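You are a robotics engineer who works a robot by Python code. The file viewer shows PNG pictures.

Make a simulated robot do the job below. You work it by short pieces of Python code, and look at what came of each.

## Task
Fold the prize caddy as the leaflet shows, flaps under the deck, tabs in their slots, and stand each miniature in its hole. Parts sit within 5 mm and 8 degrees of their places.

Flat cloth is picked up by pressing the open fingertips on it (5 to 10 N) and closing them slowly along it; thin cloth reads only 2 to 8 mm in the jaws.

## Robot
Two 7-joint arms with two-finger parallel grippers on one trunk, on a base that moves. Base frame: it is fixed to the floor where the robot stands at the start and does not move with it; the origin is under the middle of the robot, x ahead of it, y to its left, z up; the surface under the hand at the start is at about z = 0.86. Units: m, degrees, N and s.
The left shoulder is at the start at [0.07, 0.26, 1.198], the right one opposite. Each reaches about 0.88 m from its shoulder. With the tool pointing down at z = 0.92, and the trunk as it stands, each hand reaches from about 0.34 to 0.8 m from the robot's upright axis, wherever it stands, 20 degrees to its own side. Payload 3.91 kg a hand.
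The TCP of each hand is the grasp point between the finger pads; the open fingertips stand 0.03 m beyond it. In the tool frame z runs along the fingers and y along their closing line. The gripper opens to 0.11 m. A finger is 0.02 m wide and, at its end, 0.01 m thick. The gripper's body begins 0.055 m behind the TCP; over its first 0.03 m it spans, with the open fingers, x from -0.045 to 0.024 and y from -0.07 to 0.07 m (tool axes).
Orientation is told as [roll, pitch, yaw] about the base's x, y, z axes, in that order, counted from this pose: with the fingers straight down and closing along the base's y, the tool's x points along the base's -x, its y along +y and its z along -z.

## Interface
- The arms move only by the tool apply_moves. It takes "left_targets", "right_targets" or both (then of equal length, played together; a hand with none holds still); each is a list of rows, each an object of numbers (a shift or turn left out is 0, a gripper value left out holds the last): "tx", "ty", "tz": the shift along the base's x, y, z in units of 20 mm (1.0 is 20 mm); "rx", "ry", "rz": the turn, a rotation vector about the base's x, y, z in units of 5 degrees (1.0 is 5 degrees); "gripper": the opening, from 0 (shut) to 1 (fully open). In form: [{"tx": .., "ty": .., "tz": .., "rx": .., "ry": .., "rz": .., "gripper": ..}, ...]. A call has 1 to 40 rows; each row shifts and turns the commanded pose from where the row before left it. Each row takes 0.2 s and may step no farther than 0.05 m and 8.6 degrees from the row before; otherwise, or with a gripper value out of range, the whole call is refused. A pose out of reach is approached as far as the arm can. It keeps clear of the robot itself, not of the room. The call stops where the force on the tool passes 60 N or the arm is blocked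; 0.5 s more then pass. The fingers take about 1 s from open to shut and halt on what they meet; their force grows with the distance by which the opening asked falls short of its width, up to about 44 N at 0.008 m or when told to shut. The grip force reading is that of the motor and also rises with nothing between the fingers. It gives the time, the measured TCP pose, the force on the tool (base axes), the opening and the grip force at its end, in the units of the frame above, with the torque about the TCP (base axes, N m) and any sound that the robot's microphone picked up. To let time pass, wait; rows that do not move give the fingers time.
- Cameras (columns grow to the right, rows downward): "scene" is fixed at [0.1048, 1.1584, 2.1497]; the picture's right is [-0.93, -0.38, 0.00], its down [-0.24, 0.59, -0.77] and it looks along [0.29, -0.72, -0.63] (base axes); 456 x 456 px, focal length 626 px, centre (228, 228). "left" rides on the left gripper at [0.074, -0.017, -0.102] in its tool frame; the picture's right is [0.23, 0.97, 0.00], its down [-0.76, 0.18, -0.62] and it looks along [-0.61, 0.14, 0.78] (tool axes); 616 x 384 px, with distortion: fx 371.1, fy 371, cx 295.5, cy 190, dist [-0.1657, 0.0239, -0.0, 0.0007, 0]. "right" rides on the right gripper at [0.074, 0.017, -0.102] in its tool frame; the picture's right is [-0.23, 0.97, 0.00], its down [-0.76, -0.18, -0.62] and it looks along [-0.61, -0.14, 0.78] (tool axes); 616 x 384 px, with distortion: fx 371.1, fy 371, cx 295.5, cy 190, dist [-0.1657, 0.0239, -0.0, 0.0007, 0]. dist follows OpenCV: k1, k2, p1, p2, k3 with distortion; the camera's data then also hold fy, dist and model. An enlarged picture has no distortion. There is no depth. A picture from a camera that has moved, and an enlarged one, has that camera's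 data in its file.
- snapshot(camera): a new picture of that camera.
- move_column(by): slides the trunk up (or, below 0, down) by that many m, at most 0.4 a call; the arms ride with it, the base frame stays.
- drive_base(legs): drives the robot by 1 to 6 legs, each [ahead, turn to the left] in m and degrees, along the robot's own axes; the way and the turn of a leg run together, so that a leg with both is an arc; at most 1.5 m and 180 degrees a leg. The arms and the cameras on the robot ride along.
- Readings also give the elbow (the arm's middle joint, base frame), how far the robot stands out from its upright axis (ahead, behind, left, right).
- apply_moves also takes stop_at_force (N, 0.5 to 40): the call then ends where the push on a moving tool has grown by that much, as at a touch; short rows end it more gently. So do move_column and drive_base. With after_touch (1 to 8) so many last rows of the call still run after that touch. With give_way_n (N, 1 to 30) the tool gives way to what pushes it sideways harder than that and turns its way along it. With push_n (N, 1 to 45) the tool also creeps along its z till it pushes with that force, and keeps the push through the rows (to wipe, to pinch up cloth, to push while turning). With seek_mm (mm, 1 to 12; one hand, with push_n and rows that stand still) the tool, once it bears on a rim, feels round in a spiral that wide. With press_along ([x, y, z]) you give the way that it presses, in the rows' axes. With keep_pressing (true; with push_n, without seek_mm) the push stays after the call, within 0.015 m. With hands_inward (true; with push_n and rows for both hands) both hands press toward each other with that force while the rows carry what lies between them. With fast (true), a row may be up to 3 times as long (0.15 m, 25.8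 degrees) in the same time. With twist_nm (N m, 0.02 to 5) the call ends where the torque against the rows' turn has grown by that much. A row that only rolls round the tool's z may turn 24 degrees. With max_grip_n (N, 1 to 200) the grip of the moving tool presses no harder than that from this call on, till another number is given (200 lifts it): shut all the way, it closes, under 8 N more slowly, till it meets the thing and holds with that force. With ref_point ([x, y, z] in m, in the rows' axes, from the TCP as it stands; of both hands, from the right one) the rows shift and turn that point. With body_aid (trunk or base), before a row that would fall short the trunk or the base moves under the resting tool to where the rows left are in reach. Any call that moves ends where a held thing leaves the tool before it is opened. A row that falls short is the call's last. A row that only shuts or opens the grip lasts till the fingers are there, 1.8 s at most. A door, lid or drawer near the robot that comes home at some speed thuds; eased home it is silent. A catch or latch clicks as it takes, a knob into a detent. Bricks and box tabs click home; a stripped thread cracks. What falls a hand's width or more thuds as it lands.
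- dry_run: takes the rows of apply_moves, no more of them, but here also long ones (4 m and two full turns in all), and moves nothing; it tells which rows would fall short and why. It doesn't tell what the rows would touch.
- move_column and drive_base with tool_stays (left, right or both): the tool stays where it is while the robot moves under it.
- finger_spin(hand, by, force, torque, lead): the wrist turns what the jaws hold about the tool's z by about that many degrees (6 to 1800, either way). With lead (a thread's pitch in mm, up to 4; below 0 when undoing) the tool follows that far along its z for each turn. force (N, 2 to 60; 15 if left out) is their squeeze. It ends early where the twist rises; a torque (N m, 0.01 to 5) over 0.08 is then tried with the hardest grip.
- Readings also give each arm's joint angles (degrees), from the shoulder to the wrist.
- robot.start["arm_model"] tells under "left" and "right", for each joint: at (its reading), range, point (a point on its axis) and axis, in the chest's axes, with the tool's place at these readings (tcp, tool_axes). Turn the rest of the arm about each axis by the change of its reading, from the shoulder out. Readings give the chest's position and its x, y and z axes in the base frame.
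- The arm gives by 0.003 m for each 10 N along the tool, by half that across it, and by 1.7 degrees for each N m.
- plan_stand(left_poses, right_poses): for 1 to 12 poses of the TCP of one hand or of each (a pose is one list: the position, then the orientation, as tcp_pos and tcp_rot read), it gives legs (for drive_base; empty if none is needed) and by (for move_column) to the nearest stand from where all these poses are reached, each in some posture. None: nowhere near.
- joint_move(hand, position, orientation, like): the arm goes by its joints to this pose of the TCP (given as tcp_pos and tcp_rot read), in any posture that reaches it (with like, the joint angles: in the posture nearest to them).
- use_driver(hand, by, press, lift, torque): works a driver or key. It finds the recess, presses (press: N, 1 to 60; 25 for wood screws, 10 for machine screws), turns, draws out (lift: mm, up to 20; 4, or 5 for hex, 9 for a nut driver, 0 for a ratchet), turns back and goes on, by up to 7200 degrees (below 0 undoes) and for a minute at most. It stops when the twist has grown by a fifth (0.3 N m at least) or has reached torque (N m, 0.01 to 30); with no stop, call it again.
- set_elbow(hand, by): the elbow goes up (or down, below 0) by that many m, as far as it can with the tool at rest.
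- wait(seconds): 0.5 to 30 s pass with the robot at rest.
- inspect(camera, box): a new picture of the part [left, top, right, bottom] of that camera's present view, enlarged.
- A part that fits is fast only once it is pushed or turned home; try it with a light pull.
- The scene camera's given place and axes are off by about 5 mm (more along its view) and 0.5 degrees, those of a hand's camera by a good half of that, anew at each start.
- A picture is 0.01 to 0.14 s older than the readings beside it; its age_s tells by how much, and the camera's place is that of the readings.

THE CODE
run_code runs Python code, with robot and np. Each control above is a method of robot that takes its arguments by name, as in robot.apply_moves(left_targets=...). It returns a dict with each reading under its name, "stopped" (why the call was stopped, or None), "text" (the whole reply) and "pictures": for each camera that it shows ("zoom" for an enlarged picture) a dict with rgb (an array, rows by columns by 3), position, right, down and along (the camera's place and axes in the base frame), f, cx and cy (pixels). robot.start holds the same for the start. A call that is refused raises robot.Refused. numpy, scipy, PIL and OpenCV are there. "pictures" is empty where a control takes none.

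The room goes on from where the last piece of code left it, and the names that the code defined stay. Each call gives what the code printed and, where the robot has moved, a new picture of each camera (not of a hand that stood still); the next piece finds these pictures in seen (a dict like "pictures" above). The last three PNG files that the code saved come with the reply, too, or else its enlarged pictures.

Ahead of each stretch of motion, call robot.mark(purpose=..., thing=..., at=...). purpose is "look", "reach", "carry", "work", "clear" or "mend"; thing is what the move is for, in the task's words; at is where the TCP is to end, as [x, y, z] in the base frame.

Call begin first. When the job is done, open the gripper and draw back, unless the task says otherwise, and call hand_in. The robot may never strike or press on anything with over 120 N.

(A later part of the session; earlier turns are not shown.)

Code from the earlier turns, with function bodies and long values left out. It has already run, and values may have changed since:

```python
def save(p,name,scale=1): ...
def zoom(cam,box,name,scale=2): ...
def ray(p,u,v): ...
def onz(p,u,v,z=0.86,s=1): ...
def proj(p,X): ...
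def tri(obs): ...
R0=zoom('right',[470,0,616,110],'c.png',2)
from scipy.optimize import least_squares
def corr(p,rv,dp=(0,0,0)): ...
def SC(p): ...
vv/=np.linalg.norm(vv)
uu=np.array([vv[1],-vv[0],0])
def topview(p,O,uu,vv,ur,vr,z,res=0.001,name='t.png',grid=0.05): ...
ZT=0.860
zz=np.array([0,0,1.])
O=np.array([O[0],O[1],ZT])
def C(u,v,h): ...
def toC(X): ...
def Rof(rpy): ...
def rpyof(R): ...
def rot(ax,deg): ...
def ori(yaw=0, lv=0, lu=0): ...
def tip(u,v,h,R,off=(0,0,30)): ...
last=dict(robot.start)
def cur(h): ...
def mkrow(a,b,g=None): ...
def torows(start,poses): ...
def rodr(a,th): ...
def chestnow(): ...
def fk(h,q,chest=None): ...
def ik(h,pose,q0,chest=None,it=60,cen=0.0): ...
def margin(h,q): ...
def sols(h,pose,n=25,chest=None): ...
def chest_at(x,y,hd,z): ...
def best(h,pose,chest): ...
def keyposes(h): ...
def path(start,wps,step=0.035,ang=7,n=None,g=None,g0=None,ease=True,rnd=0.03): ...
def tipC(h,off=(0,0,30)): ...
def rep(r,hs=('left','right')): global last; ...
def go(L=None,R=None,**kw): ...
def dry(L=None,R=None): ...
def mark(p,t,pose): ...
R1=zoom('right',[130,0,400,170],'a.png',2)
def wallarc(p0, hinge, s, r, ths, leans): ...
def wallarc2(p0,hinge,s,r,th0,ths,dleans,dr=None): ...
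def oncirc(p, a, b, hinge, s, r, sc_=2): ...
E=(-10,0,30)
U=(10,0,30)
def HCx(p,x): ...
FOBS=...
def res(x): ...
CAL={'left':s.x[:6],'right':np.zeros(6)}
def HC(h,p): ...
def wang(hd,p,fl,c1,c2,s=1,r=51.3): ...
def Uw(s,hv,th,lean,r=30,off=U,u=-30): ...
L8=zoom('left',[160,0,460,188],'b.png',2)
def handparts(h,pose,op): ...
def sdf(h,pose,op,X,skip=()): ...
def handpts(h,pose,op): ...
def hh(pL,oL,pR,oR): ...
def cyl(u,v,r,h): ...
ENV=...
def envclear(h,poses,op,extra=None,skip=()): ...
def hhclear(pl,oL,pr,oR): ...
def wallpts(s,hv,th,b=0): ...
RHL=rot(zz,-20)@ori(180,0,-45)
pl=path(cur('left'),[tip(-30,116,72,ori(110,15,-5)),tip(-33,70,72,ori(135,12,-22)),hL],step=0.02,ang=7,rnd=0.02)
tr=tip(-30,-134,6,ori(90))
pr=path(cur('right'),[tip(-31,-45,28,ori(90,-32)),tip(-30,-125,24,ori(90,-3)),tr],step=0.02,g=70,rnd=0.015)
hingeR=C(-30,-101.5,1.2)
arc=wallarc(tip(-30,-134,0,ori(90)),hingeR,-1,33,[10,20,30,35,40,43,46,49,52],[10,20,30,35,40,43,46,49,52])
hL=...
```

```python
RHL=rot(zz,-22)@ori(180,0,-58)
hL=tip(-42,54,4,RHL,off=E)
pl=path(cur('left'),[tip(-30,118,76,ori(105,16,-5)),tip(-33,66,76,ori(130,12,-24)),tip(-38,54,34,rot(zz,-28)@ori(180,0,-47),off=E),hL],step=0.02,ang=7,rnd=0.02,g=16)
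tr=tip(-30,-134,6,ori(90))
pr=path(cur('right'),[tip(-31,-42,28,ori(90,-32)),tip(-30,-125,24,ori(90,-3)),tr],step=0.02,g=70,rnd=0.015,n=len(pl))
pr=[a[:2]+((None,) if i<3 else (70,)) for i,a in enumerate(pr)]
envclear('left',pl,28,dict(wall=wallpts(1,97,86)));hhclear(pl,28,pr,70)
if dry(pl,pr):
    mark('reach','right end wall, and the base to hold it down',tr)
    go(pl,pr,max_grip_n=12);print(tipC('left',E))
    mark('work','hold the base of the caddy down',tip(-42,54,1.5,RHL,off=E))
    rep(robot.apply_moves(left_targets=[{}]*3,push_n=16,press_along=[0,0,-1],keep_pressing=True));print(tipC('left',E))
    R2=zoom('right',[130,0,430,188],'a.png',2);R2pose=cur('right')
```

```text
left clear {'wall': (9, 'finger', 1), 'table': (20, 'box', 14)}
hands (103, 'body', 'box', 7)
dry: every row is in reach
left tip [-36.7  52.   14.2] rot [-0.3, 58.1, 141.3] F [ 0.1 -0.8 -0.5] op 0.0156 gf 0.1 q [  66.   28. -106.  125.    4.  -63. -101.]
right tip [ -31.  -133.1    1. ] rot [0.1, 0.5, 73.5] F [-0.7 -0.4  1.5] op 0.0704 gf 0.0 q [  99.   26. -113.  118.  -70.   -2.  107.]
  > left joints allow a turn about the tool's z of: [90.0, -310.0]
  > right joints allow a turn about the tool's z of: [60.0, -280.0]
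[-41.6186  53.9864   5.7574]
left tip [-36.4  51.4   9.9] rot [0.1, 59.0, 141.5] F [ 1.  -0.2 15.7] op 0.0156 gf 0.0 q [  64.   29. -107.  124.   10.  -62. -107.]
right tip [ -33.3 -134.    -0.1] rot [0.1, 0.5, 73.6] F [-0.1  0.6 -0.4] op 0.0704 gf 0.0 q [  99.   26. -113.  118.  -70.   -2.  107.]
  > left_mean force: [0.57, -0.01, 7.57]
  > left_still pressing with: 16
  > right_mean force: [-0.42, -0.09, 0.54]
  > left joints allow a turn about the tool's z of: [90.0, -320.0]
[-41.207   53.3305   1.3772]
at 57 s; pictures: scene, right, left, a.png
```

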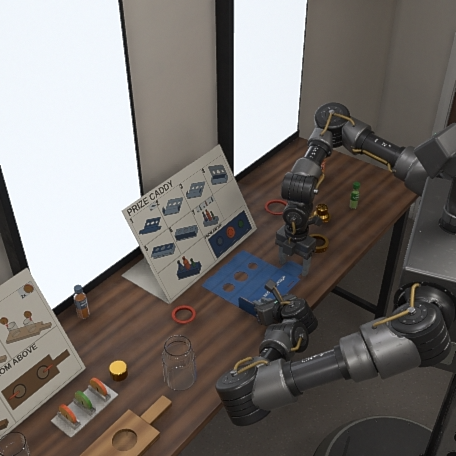

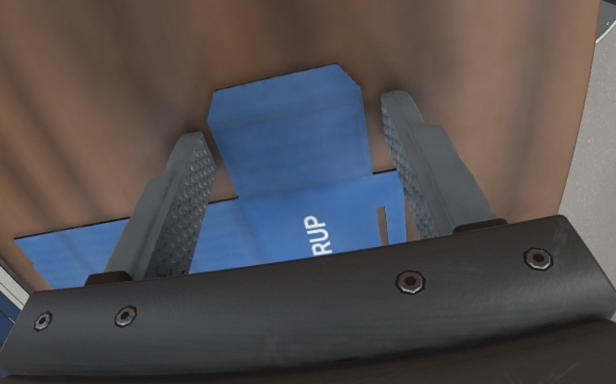

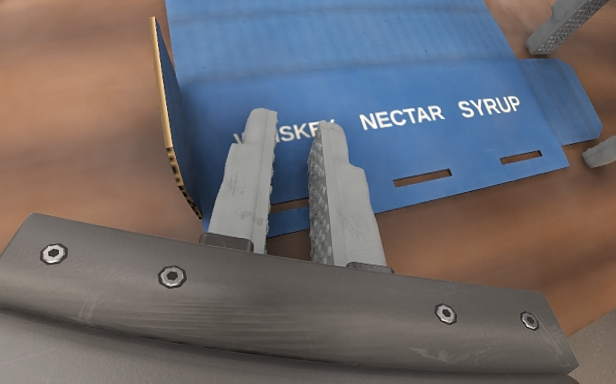

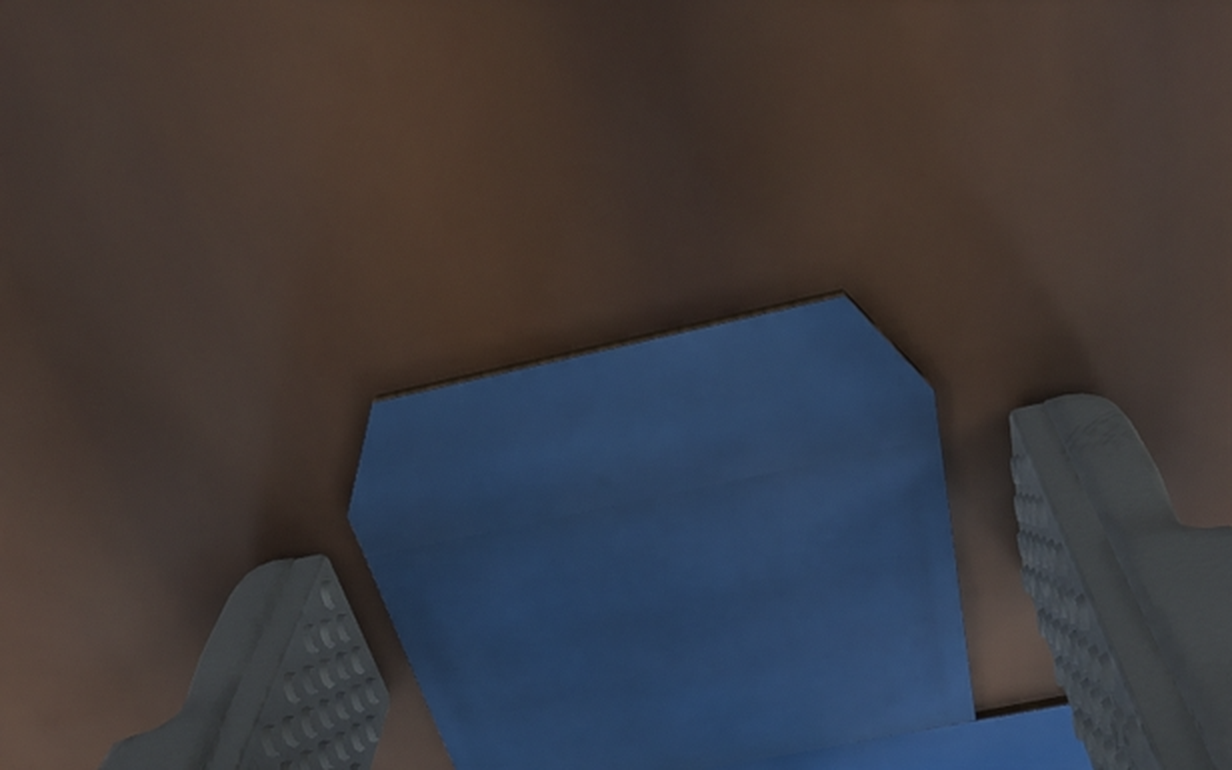

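```python
R3=zoom('right',[150,50,450,238],'a.png',2)
FOBS['right']=[(R2,R2pose,0.0704,(327,556),(1010,411))]
OBSR=[(R1,dict(FL=(994,154),BL=(650,237),eL1=(932,170),TL=(50,376))),(R0,dict(TL=(1070,643),TR=(264,593))),(R2,dict(eR1=(975,720),eR3=(844,294),eR4=(373,402),eR2=(934,390),eR5=(348,515)))]
MOD=dict(FL=(-73,99.2),BL=(0,99.2),eL1=(-60.4,99.2),TL=(139,98.8),TR=(139,-98.8),eR1=(-60.4,-99.2),eR2=(-60.4,-139.8),eR5=(0,-139.8),eR3=(-53.4,-150.7),eR4=(-7,-150.7))
def res(x):
    r=[]
    for p,d in OBSR:
        q=HCx(p,x[:6])
        for k in d:
            u,v=MOD[k];X=C(u+x[6]-x[8]*v,v+x[7]+x[8]*u,1.6)
            o,dd=ray(q,d[k][0]/2,d[k][1]/2);r+=list(np.cross(X-o,dd)/0.0012)
    for p,(tp,R),op,a,b in FOBS['right']:
        q=HCx(p,x[:6])
        for s,px in((-1,a),(1,b)):
            X=tp+R@np.array([.0098,s*(op/2+.0003),.0295]);o,dd=ray(q,px[0]/2,px[1]/2);r+=list(np.cross(X-o,dd)/0.0005)
    return np.r_[r,x[:3]/np.radians(.3),x[3:6]/0.003,x[6]/1,(x[7]+2.2)/0.7,x[8]/0.005]
s=least_squares(res,np.zeros(9));CAL['right']=s.x[:6]
print(np.degrees(s.x[:3]),s.x[3:6]*1000,s.x[6:],np.abs(s.fun).mean())
for p,d in OBSR: print({k:np.round(toC(onz(HC('right',p),*d[k],z=0.8616,s=2))[:2],1).tolist() for k in d})
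LL=zoom('left',[330,20,616,200],'b.png',2)
topview(HC('left',seen['left']),O,uu,vv,(-0.09,0.06),(-0.17,0.12),0.8616,res=0.00025,name='t.png',grid=0.02)
```

```text
[ 0.062  -0.2983 -0.1632] [ 1.4108 -1.0526  3.7449] [-0.8176 -5.1104 -0.0015] 0.7253928699568486
{'FL': [-73.0, 94.8], 'BL': [-0.3, 94.6], 'eL1': [-60.2, 95.1], 'TL': [137.3, 92.5]}
{'TL': [138.6, 95.3], 'TR': [137.4, -104.6]}
{'eR1': [-61.5, -107.0], 'eR3': [-54.9, -158.1], 'eR4': [-8.8, -158.2], 'eR2': [-61.8, -147.0], 'eR5': [-1.8, -147.4]}
at 57 s; pictures: a.png, b.png, t.png
```

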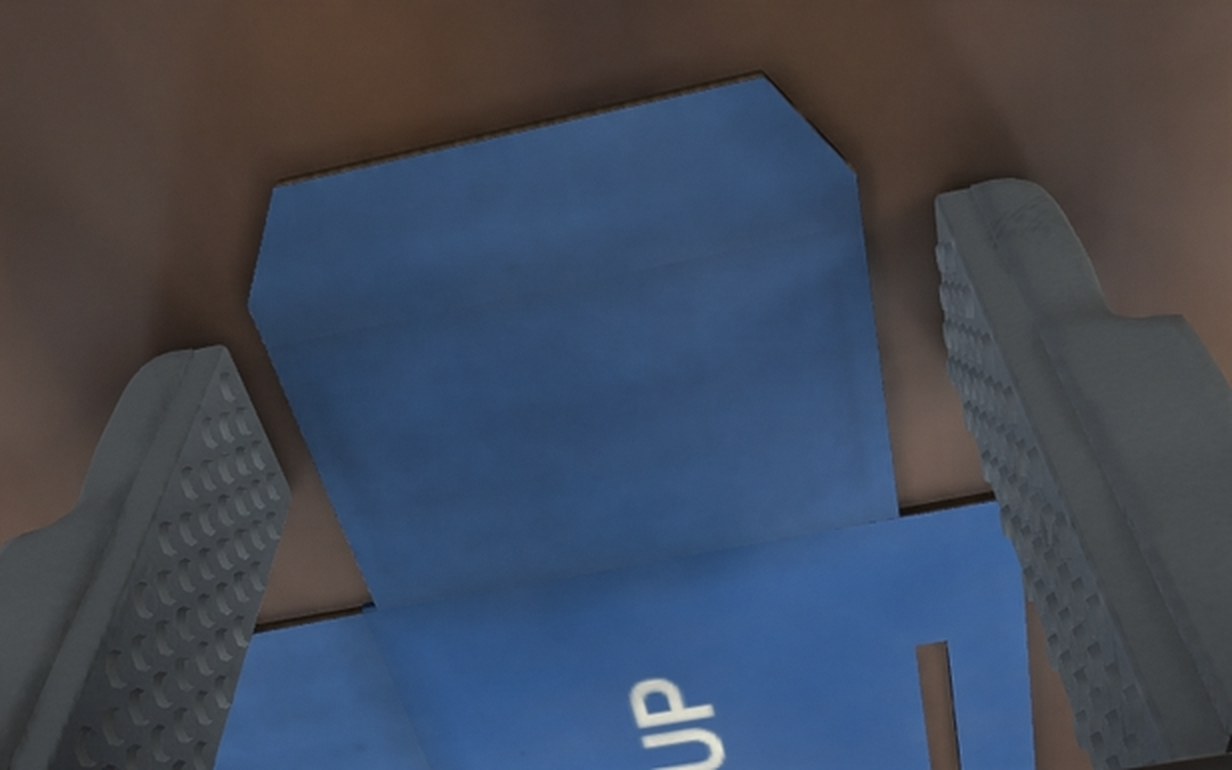

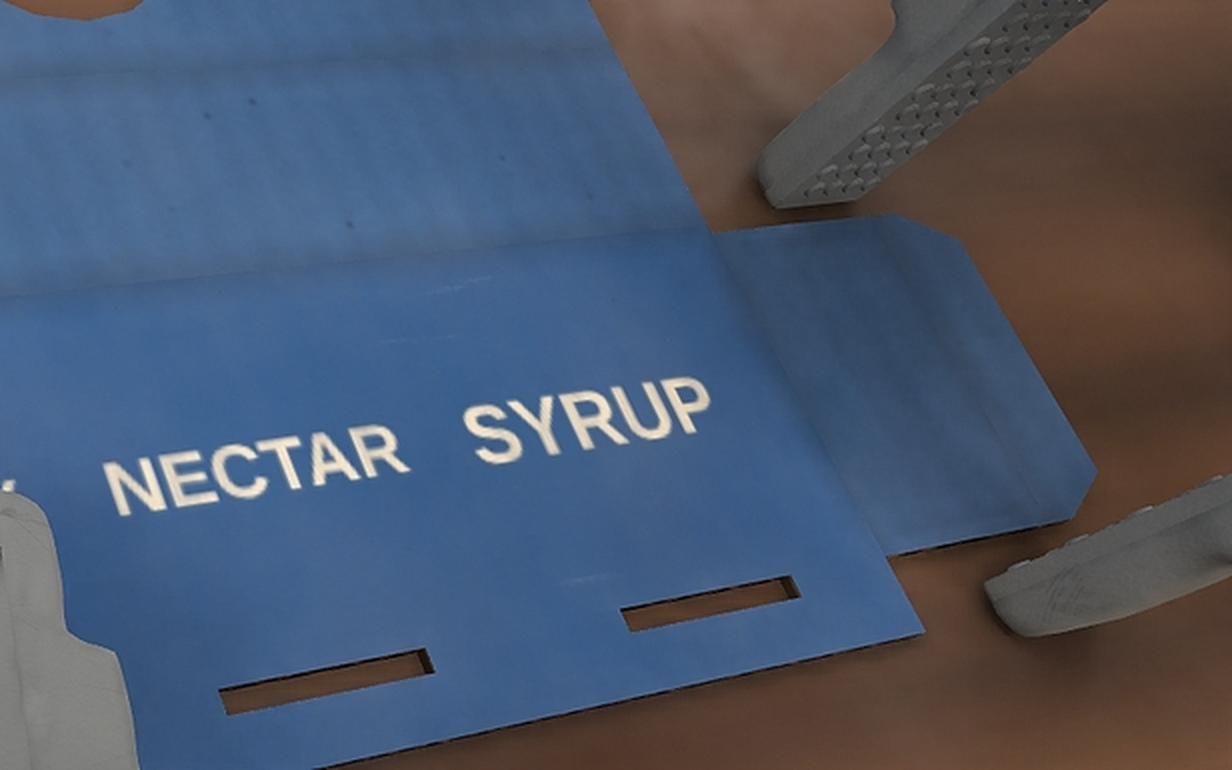

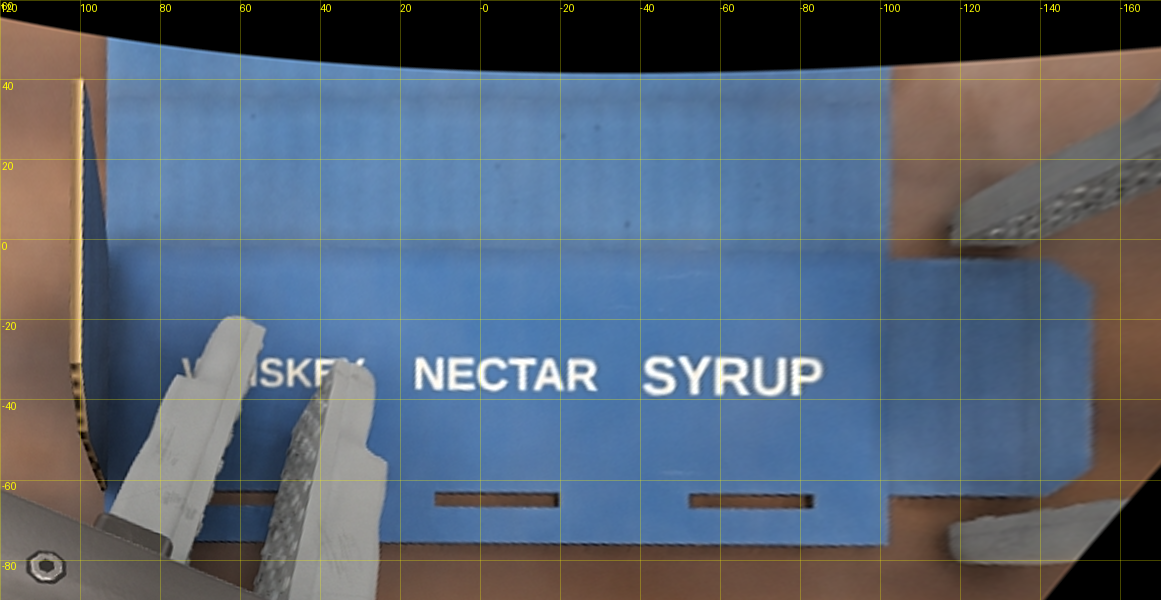

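```python
hingeR=C(-31.6,-106.7,1.2)
t=tip(-31.6,-137.5,0.3,ori(90))
mark('reach','right end wall of the caddy',t)
rep(robot.apply_moves(right_targets=torows(cur('right'),[t])+[{}]*4,push_n=4))
rep(robot.apply_moves(right_targets=[{'gripper':0.45},{},{}],max_grip_n=13),['right'])
pR0=cur('right')
ths=np.r_[1.5,3.2,np.linspace(5.3,44.5,16),46]
pr=[(p+zz*0.0011,R) for p,R in wallarc(pR0,hingeR,-1,33,ths,ths)]
print(hh(cur('left'),16,pr[-1],60))
if last['right_opening']>0.057 and dry(R=pr):
    mark('work','fold up the right end wall',pr[-1]);go(R=pr+[pr[-1]])
R3=zoom('right',[150,30,450,218],'a.png',2);zoom('scene',[225,240,325,340],'b.png',2)
```

```text
left tip [-36.3  51.5   9.9] rot [0.0, 59.2, 141.4] F [-0.2  0.  16.1] op 0.0156 gf 0.0 q [  64.   29. -107.  124.   11.  -62. -108.]
right tip [ -31.9 -136.9   -1.4] rot [-0.1, -0.1, 73.6] F [-0.2  1.2  2.7] op 0.0705 gf 0.0 q [  98.   27. -113.  118.  -70.   -2.  106.]
  > left_mean force: [0.23, -0.07, 16.16]
  > left_still pressing with: 16
  > right_mean force: [0.2, 0.87, 3.55]
  > right joints allow a turn about the tool's z of: [60.0, -280.0]
right tip [ -32.  -137.3   -1.4] rot [-0.1, -0.1, 73.6] F [-1.7  1.1  3.8] op 0.0598 gf 7.7 q [  98.   27. -113.  118.  -70.   -2.  106.]
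  > left_mean force: [0.32, -0.07, 15.52]
  > left_still pressing with: 16
  > right_mean force: [-0.04, 0.37, 4.13]
  > right joints allow a turn about the tool's z of: [60.0, -280.0]
(24, 'cam', 'wrist')
dry: every row is in reach
left tip [-36.2  51.6   9.8] rot [0.0, 59.0, 141.4] F [ 0.4 -0.4 16. ] op 0.0156 gf 0.0 q [  64.   29. -107.  124.   11.  -62. -108.]
right tip [ -30.  -128.2   23.1] rot [-0.1, 46.1, 73.3] F [-1.7  0.9  0.5] op 0.0598 gf 8.5 q [ 105.  -19. -144.   87.  -79.   36.  102.]
  > left_still pressing with: 16
  > right joints allow a turn about the tool's z of: [70.0, -270.0]
at 64 s; pictures: scene, right, a.png, b.png
```

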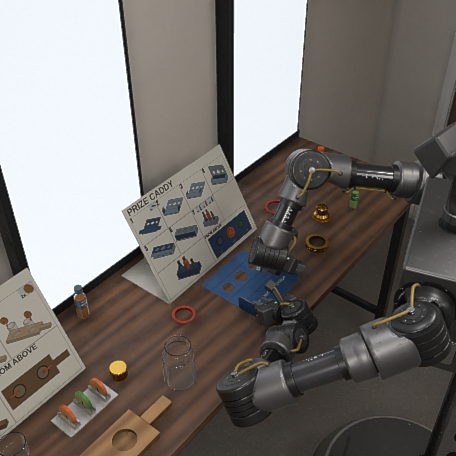

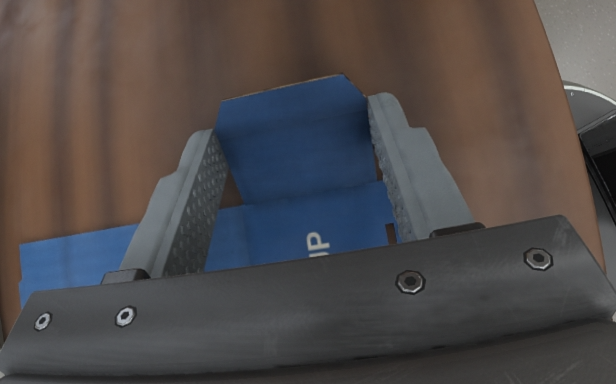

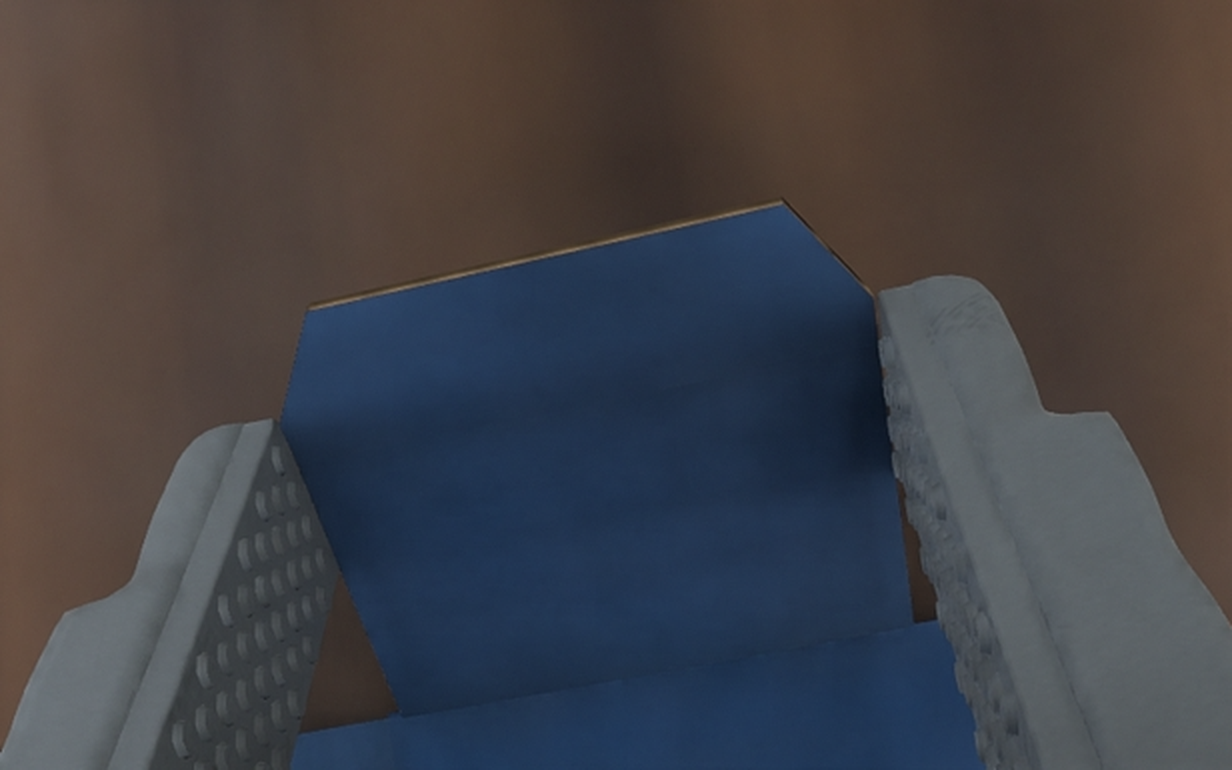

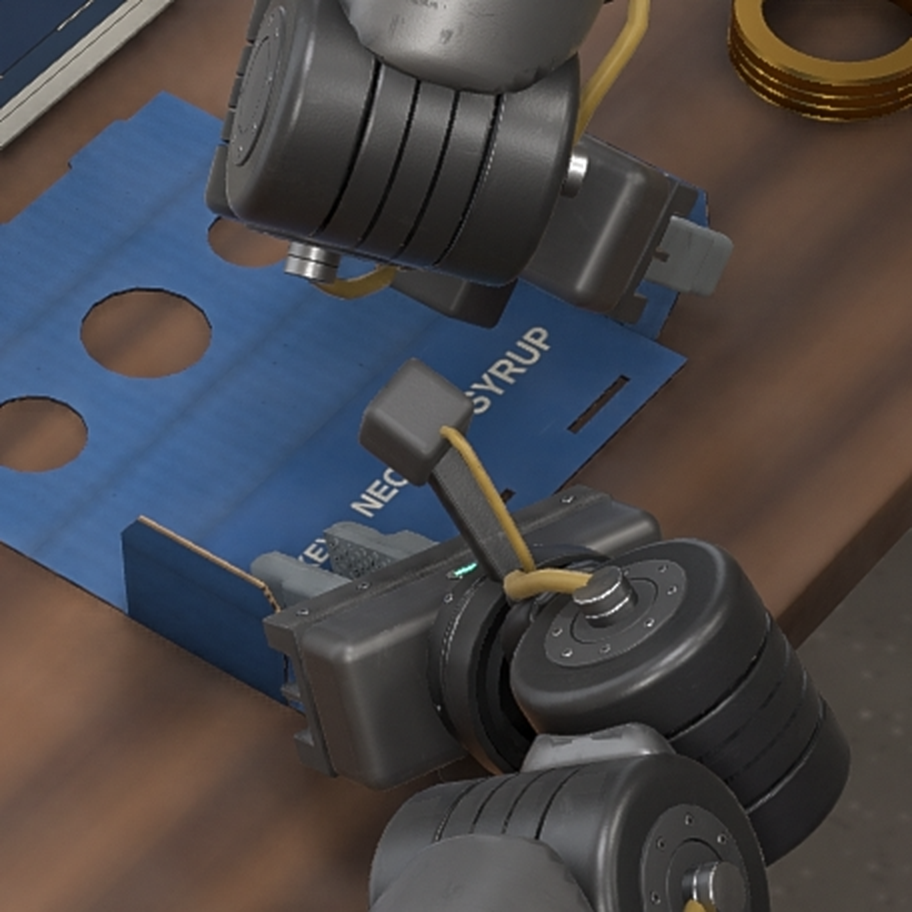

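```python
p,R=cur('right')
a=tip(-31,-162,12,ori(90,-37),off=E)
pr=[(p,R,68)]+path(cur('right'),[tip(-31,-160,34,ori(90,5)),tip(-31,-166,22,ori(90,-22),off=E),a],step=0.012,ang=7.5,rnd=0.006)
pr=[x[:2]+((28,) if i>=7 else (68,)) for i,x in enumerate(pr)]
envclear('right',pr,68,dict(wall=wallpts(-1,-106.7,20)));hhclear([cur('left')],16,pr,68)
if dry(R=pr):
    mark('reach','outside of the right end wall',a);go(R=pr);print(tipC('right',E),tipC('right',U))
R3=zoom('right',[150,30,450,218],'a.png',2);LL=zoom('left',[440,20,616,190],'b.png',2);zoom('scene',[270,240,330,300],'c.png',2)
```

```text
right clear {'wall': (8, 'finger', 9), 'gold': (23, 'finger', 14)}
hands (25, 'cam', 'wrist', 0)
dry: every row is in reach
left tip [-36.6  51.3   9.8] rot [0.0, 59.0, 141.5] F [ 0.2  0.9 15. ] op 0.0156 gf 0.1 q [  64.   29. -107.  124.   11.  -62. -108.]
right tip [ -32.5 -173.7    5.3] rot [-0.3, -37.1, 73.7] F [-1.4 -1.1  4.2] op 0.0354 gf 0.4 q [  95.   61. -121.  126.  -30.   -3.   72.]
  > left_still pressing with: 16
  > right joints allow a turn about the tool's z of: [100.0, -240.0]
[ -32.4796 -165.7244   11.3049] [ -32.473  -181.6761   -0.7593]
at 68 s; pictures: scene, right, a.png, b.png, c.png
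```

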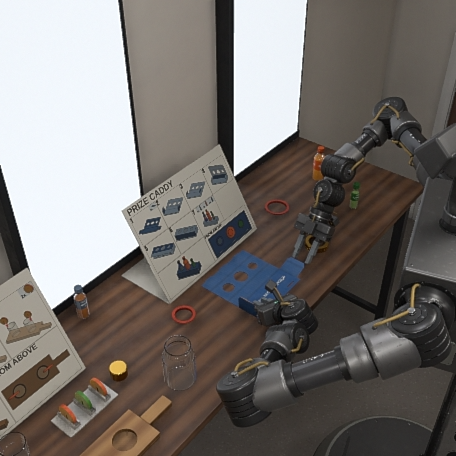

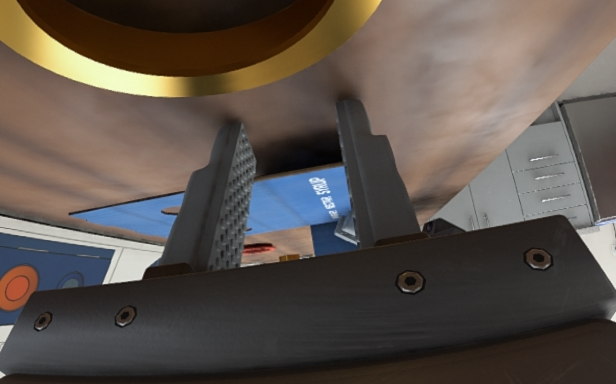

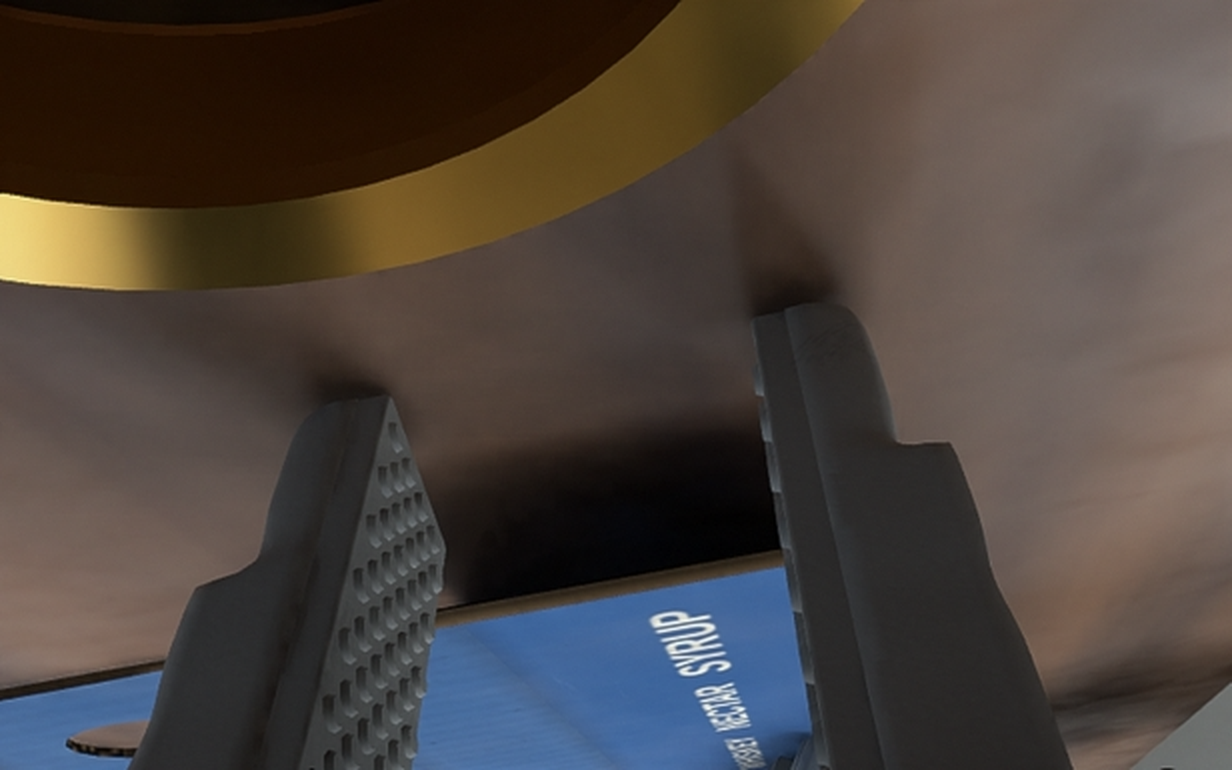

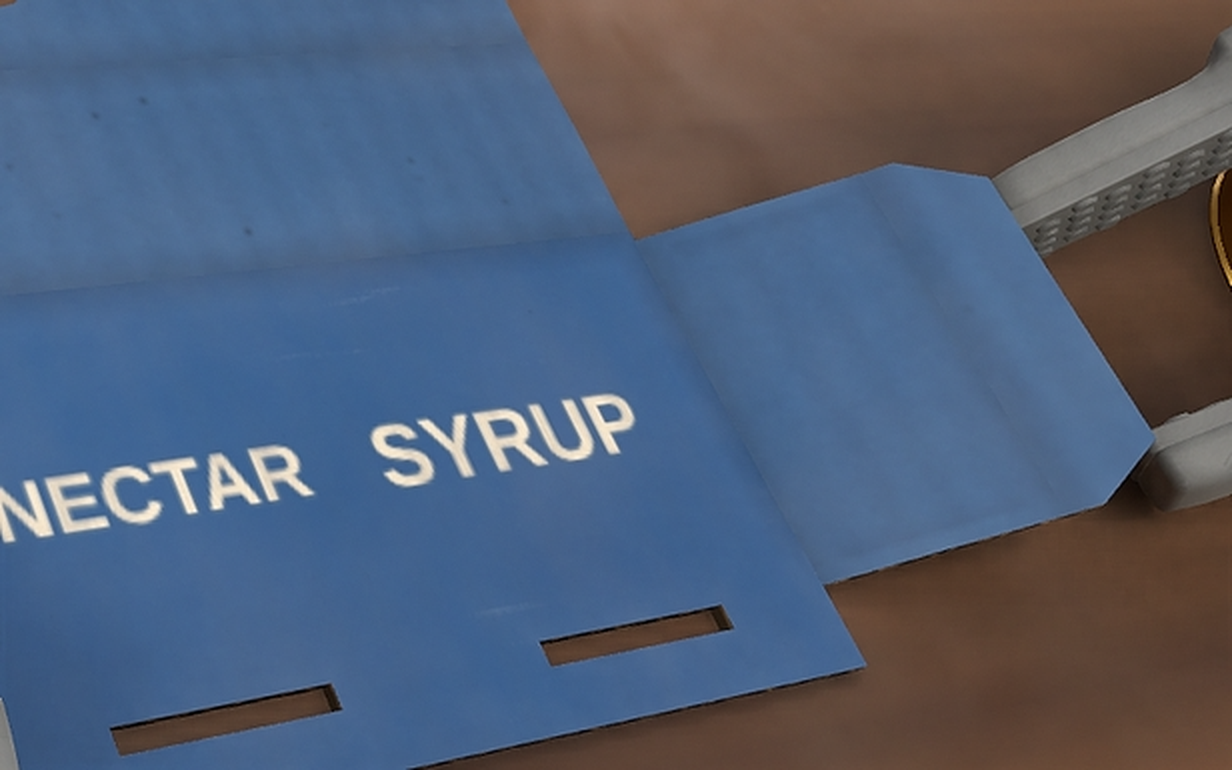

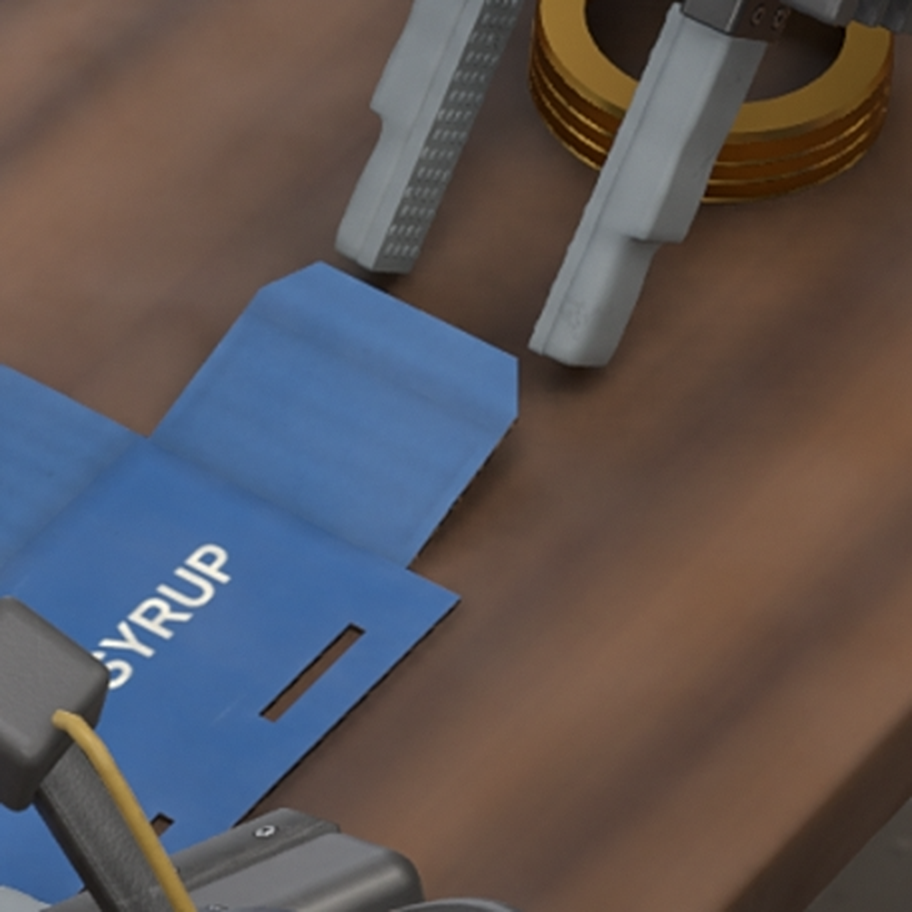

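```python
wang('left',LL,(865,665),(991,179),(1155,437),s=-1)
print(toC(onz(HC('right',R3),80,685,z=0.8602,s=2)))
HV=-106.7
def Ew(v,h,l): return tip(-31.5,v,h,ori(90,-l),off=E)
pr=[Ew(-160,13,37)+(26,),Ew(-155,13.2,37),Ew(-151,14,37),Ew(-147,16.5,37),Ew(-142,20,37),Ew(-136,24,36),Ew(-128,28,34)]
pr+=[Uw(-1,HV,t,l,r,off=E,u=-31.5) for t,l,r in((65,31,32),(80,27,31),(95,23,30),(110,19,30),(125,15,30),(138,12,30),(150,9,30),(160,6,30))]
mark('work','fold up the right end wall',pr[-1])
if dry(R=pr):
    r=go(R=pr[:5],stop_at_force=6)
    if not r['stopped']:
        go(R=pr[5:]);print(tipC('right',E))
LL=zoom('left',[400,20,616,190],'b.png',2);zoom('scene',[260,240,330,310],'c.png',2)
```

```text
[ -73.7 -102.1    1.6] [(17.6, -9.1), (109.0, -33.3)] [(17.3, -54.1), (109.2, -66.4)]
[  64.6012 -102.3306    0.2   ]
dry: every row is in reach
left tip [-36.2  51.4   9.8] rot [0.0, 59.0, 141.4] F [ 0.8 -0.5 15.7] op 0.0156 gf 0.1 q [  64.   29. -107.  124.   11.  -62. -108.]
right tip [ -31.  -148.    13.6] rot [0.1, -36.6, 73.7] F [-0.8 -0.1 -0.8] op 0.0264 gf 0.1 q [  96.   57. -121.  125.  -30.   -4.   76.]
  > left_still pressing with: 16
  > right joints allow a turn about the tool's z of: [90.0, -250.0]
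left tip [-36.3  51.5   9.8] rot [0.0, 59.0, 141.4] F [-0.3  0.6 16.8] op 0.0156 gf 0.1 q [  64.   29. -107.  124.   11.  -62. -108.]
right tip [-31.4 -87.7  12.9] rot [0.0, -5.9, 73.7] F [ 1.3  0.8 -0.1] op 0.0267 gf 0.1 q [ 106.   22. -122.  117.  -55.    0.  108.]
  > left_still pressing with: 16
  > right joints allow a turn about the tool's z of: [60.0, -280.0]
[-31.3754 -77.74    13.8868]
at 72 s; pictures: scene, right, b.png, c.png
```

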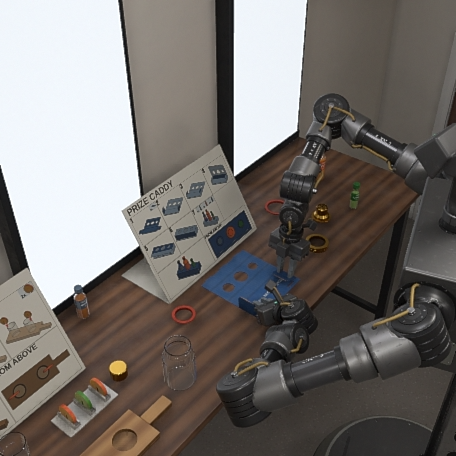

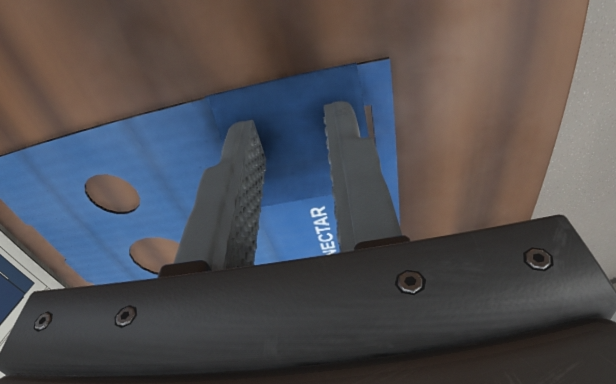

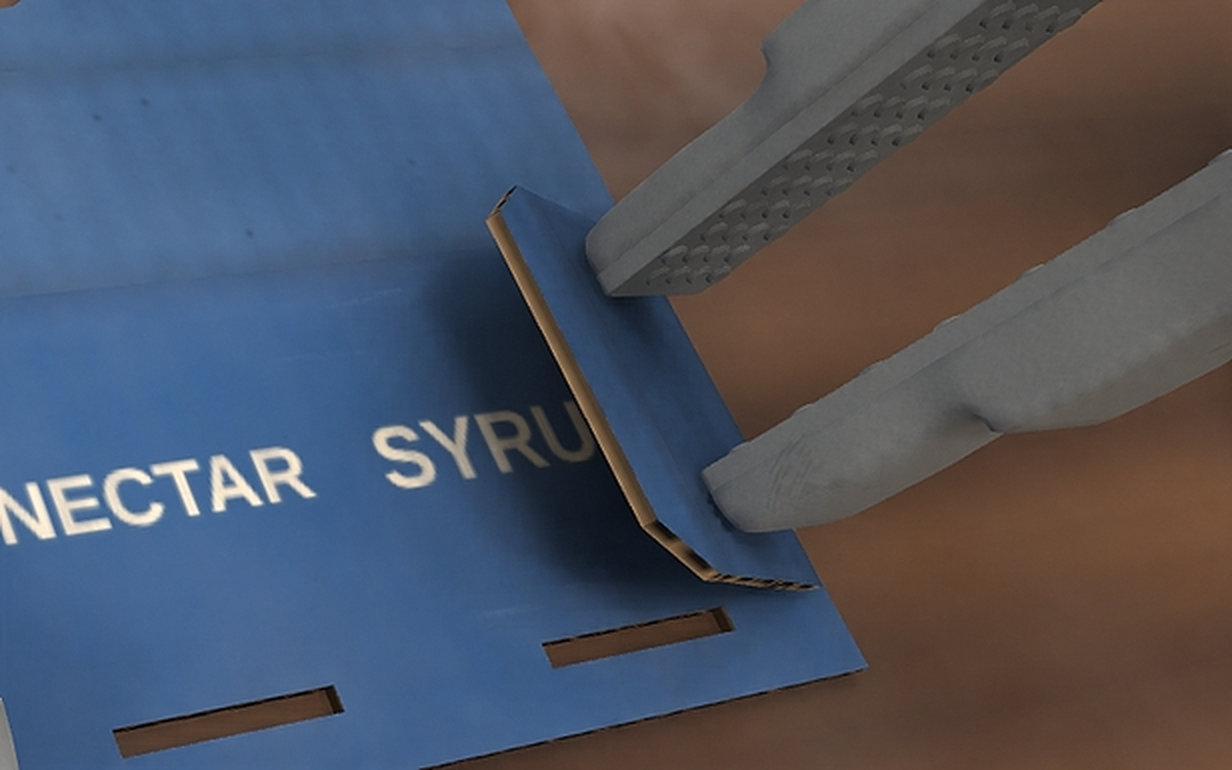

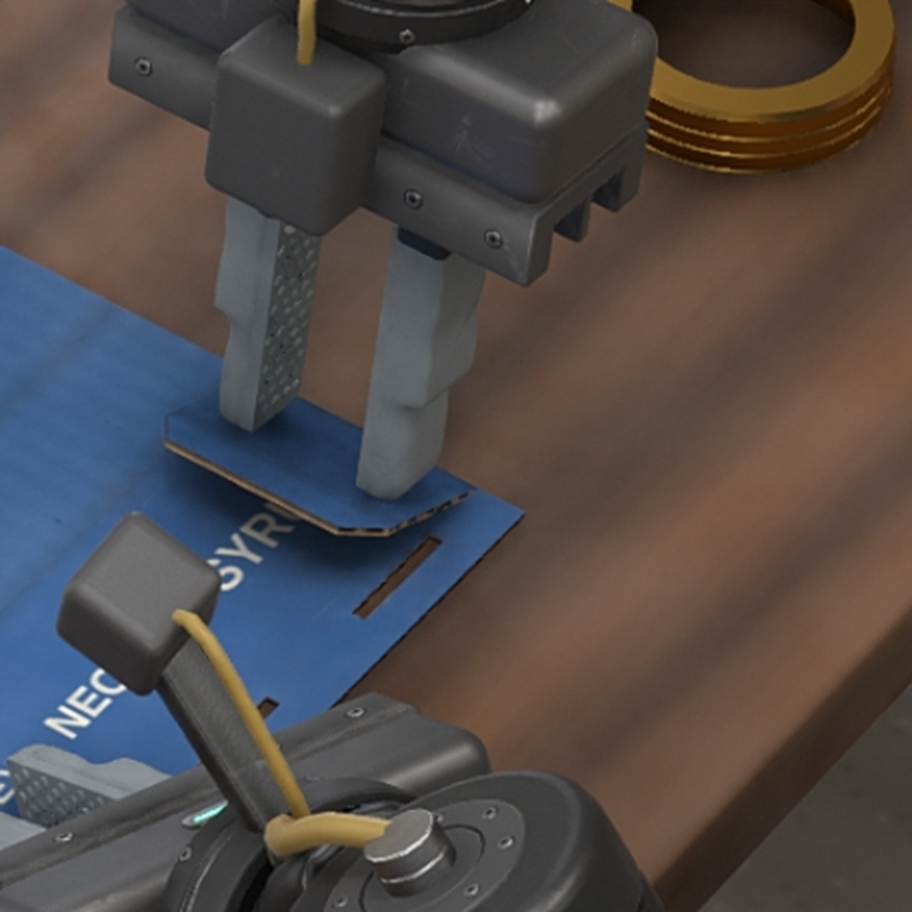

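```python
wang('left',LL,(867,667),(486,221),(642,526),s=-1)
q=HC('right',seen['right']);print(toC(onz(q,389,58,z=0.861)))
HV=-106.3
def Ui(x,h,l,off=U): return tip(-31.5,HV+x,h,ori(90,l),off=off)
mark('work','fold up the right end wall',Ui(30,4.5,-1,E))
go(R=[Ui(29.5,11,-4,E),Ui(30,7.5,-2,E),Ui(30,4.5,-1,E)],stop_at_force=5);print(tipC('right',E))
LLa=zoom('left',[400,20,616,190],'a.png',2)
mark('reach','flap of the right end wall',Ui(7,51,5))
go(R=[Ui(30,9,0,E),Ui(29,19,1,E),Ui(28,30,2,E),Ui(27,40,4,E),Ui(7,47.5,5),Ui(7,51,5)]);print(tipC('right',U))
LL=zoom('left',[400,0,616,190],'b.png',2);R3=zoom('right',[150,0,450,188],'c.png',2)
```

```text
[ -73.8 -102.     1.6] [(-56.9, 36.4), (158.9, -9.5)] [(-56.7, -31.6), (158.8, -54.6)]
[ -73.8824 -106.5354    1.    ]
STOPPED stopped in row 3 (right hand): the force on the tool changed by as much as was asked; the commanded pose now lies on the row's line, as far along as the tool got
left tip [-36.3  51.4   9.8] rot [0.0, 59.0, 141.4] F [-0.2 -0.8 16.2] op 0.0156 gf 0.1 q [  64.   29. -107.  124.   11.  -62. -108.]
right tip [-29.5 -88.7   5.7] rot [-0.1, -1.9, 73.6] F [1.1 0.2 2.4] op 0.0266 gf 0.0 q [ 105.   18. -122.  114.  -58.    2.  110.]
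  > left_still pressing with: 16
  > right joints allow a turn about the tool's z of: [60.0, -280.0]
  > stopped in row 3 (right hand): the force on the tool changed by as much as was asked; the commanded pose now lies on the row's line, as far along as the tool got
[-29.5242 -78.7398   6.0481]
left tip [-36.2  51.4   9.8] rot [0.0, 59.0, 141.4] F [-1.4 -0.5 15.6] op 0.0156 gf 0.1 q [  64.   29. -107.  124.   11.  -62. -108.]
right tip [-32.1 -87.5  49.5] rot [0.3, 4.5, 73.6] F [ 0.4 -0.1  0.3] op 0.0266 gf 0.0 q [ 110.   14. -120.  113.  -64.   11.  112.]
  > left_still pressing with: 16
  > right joints allow a turn about the tool's z of: [60.0, -290.0]
[-32.1577 -97.4382  50.2775]
at 75 s; pictures: scene, right, a.png, b.png, c.png
```

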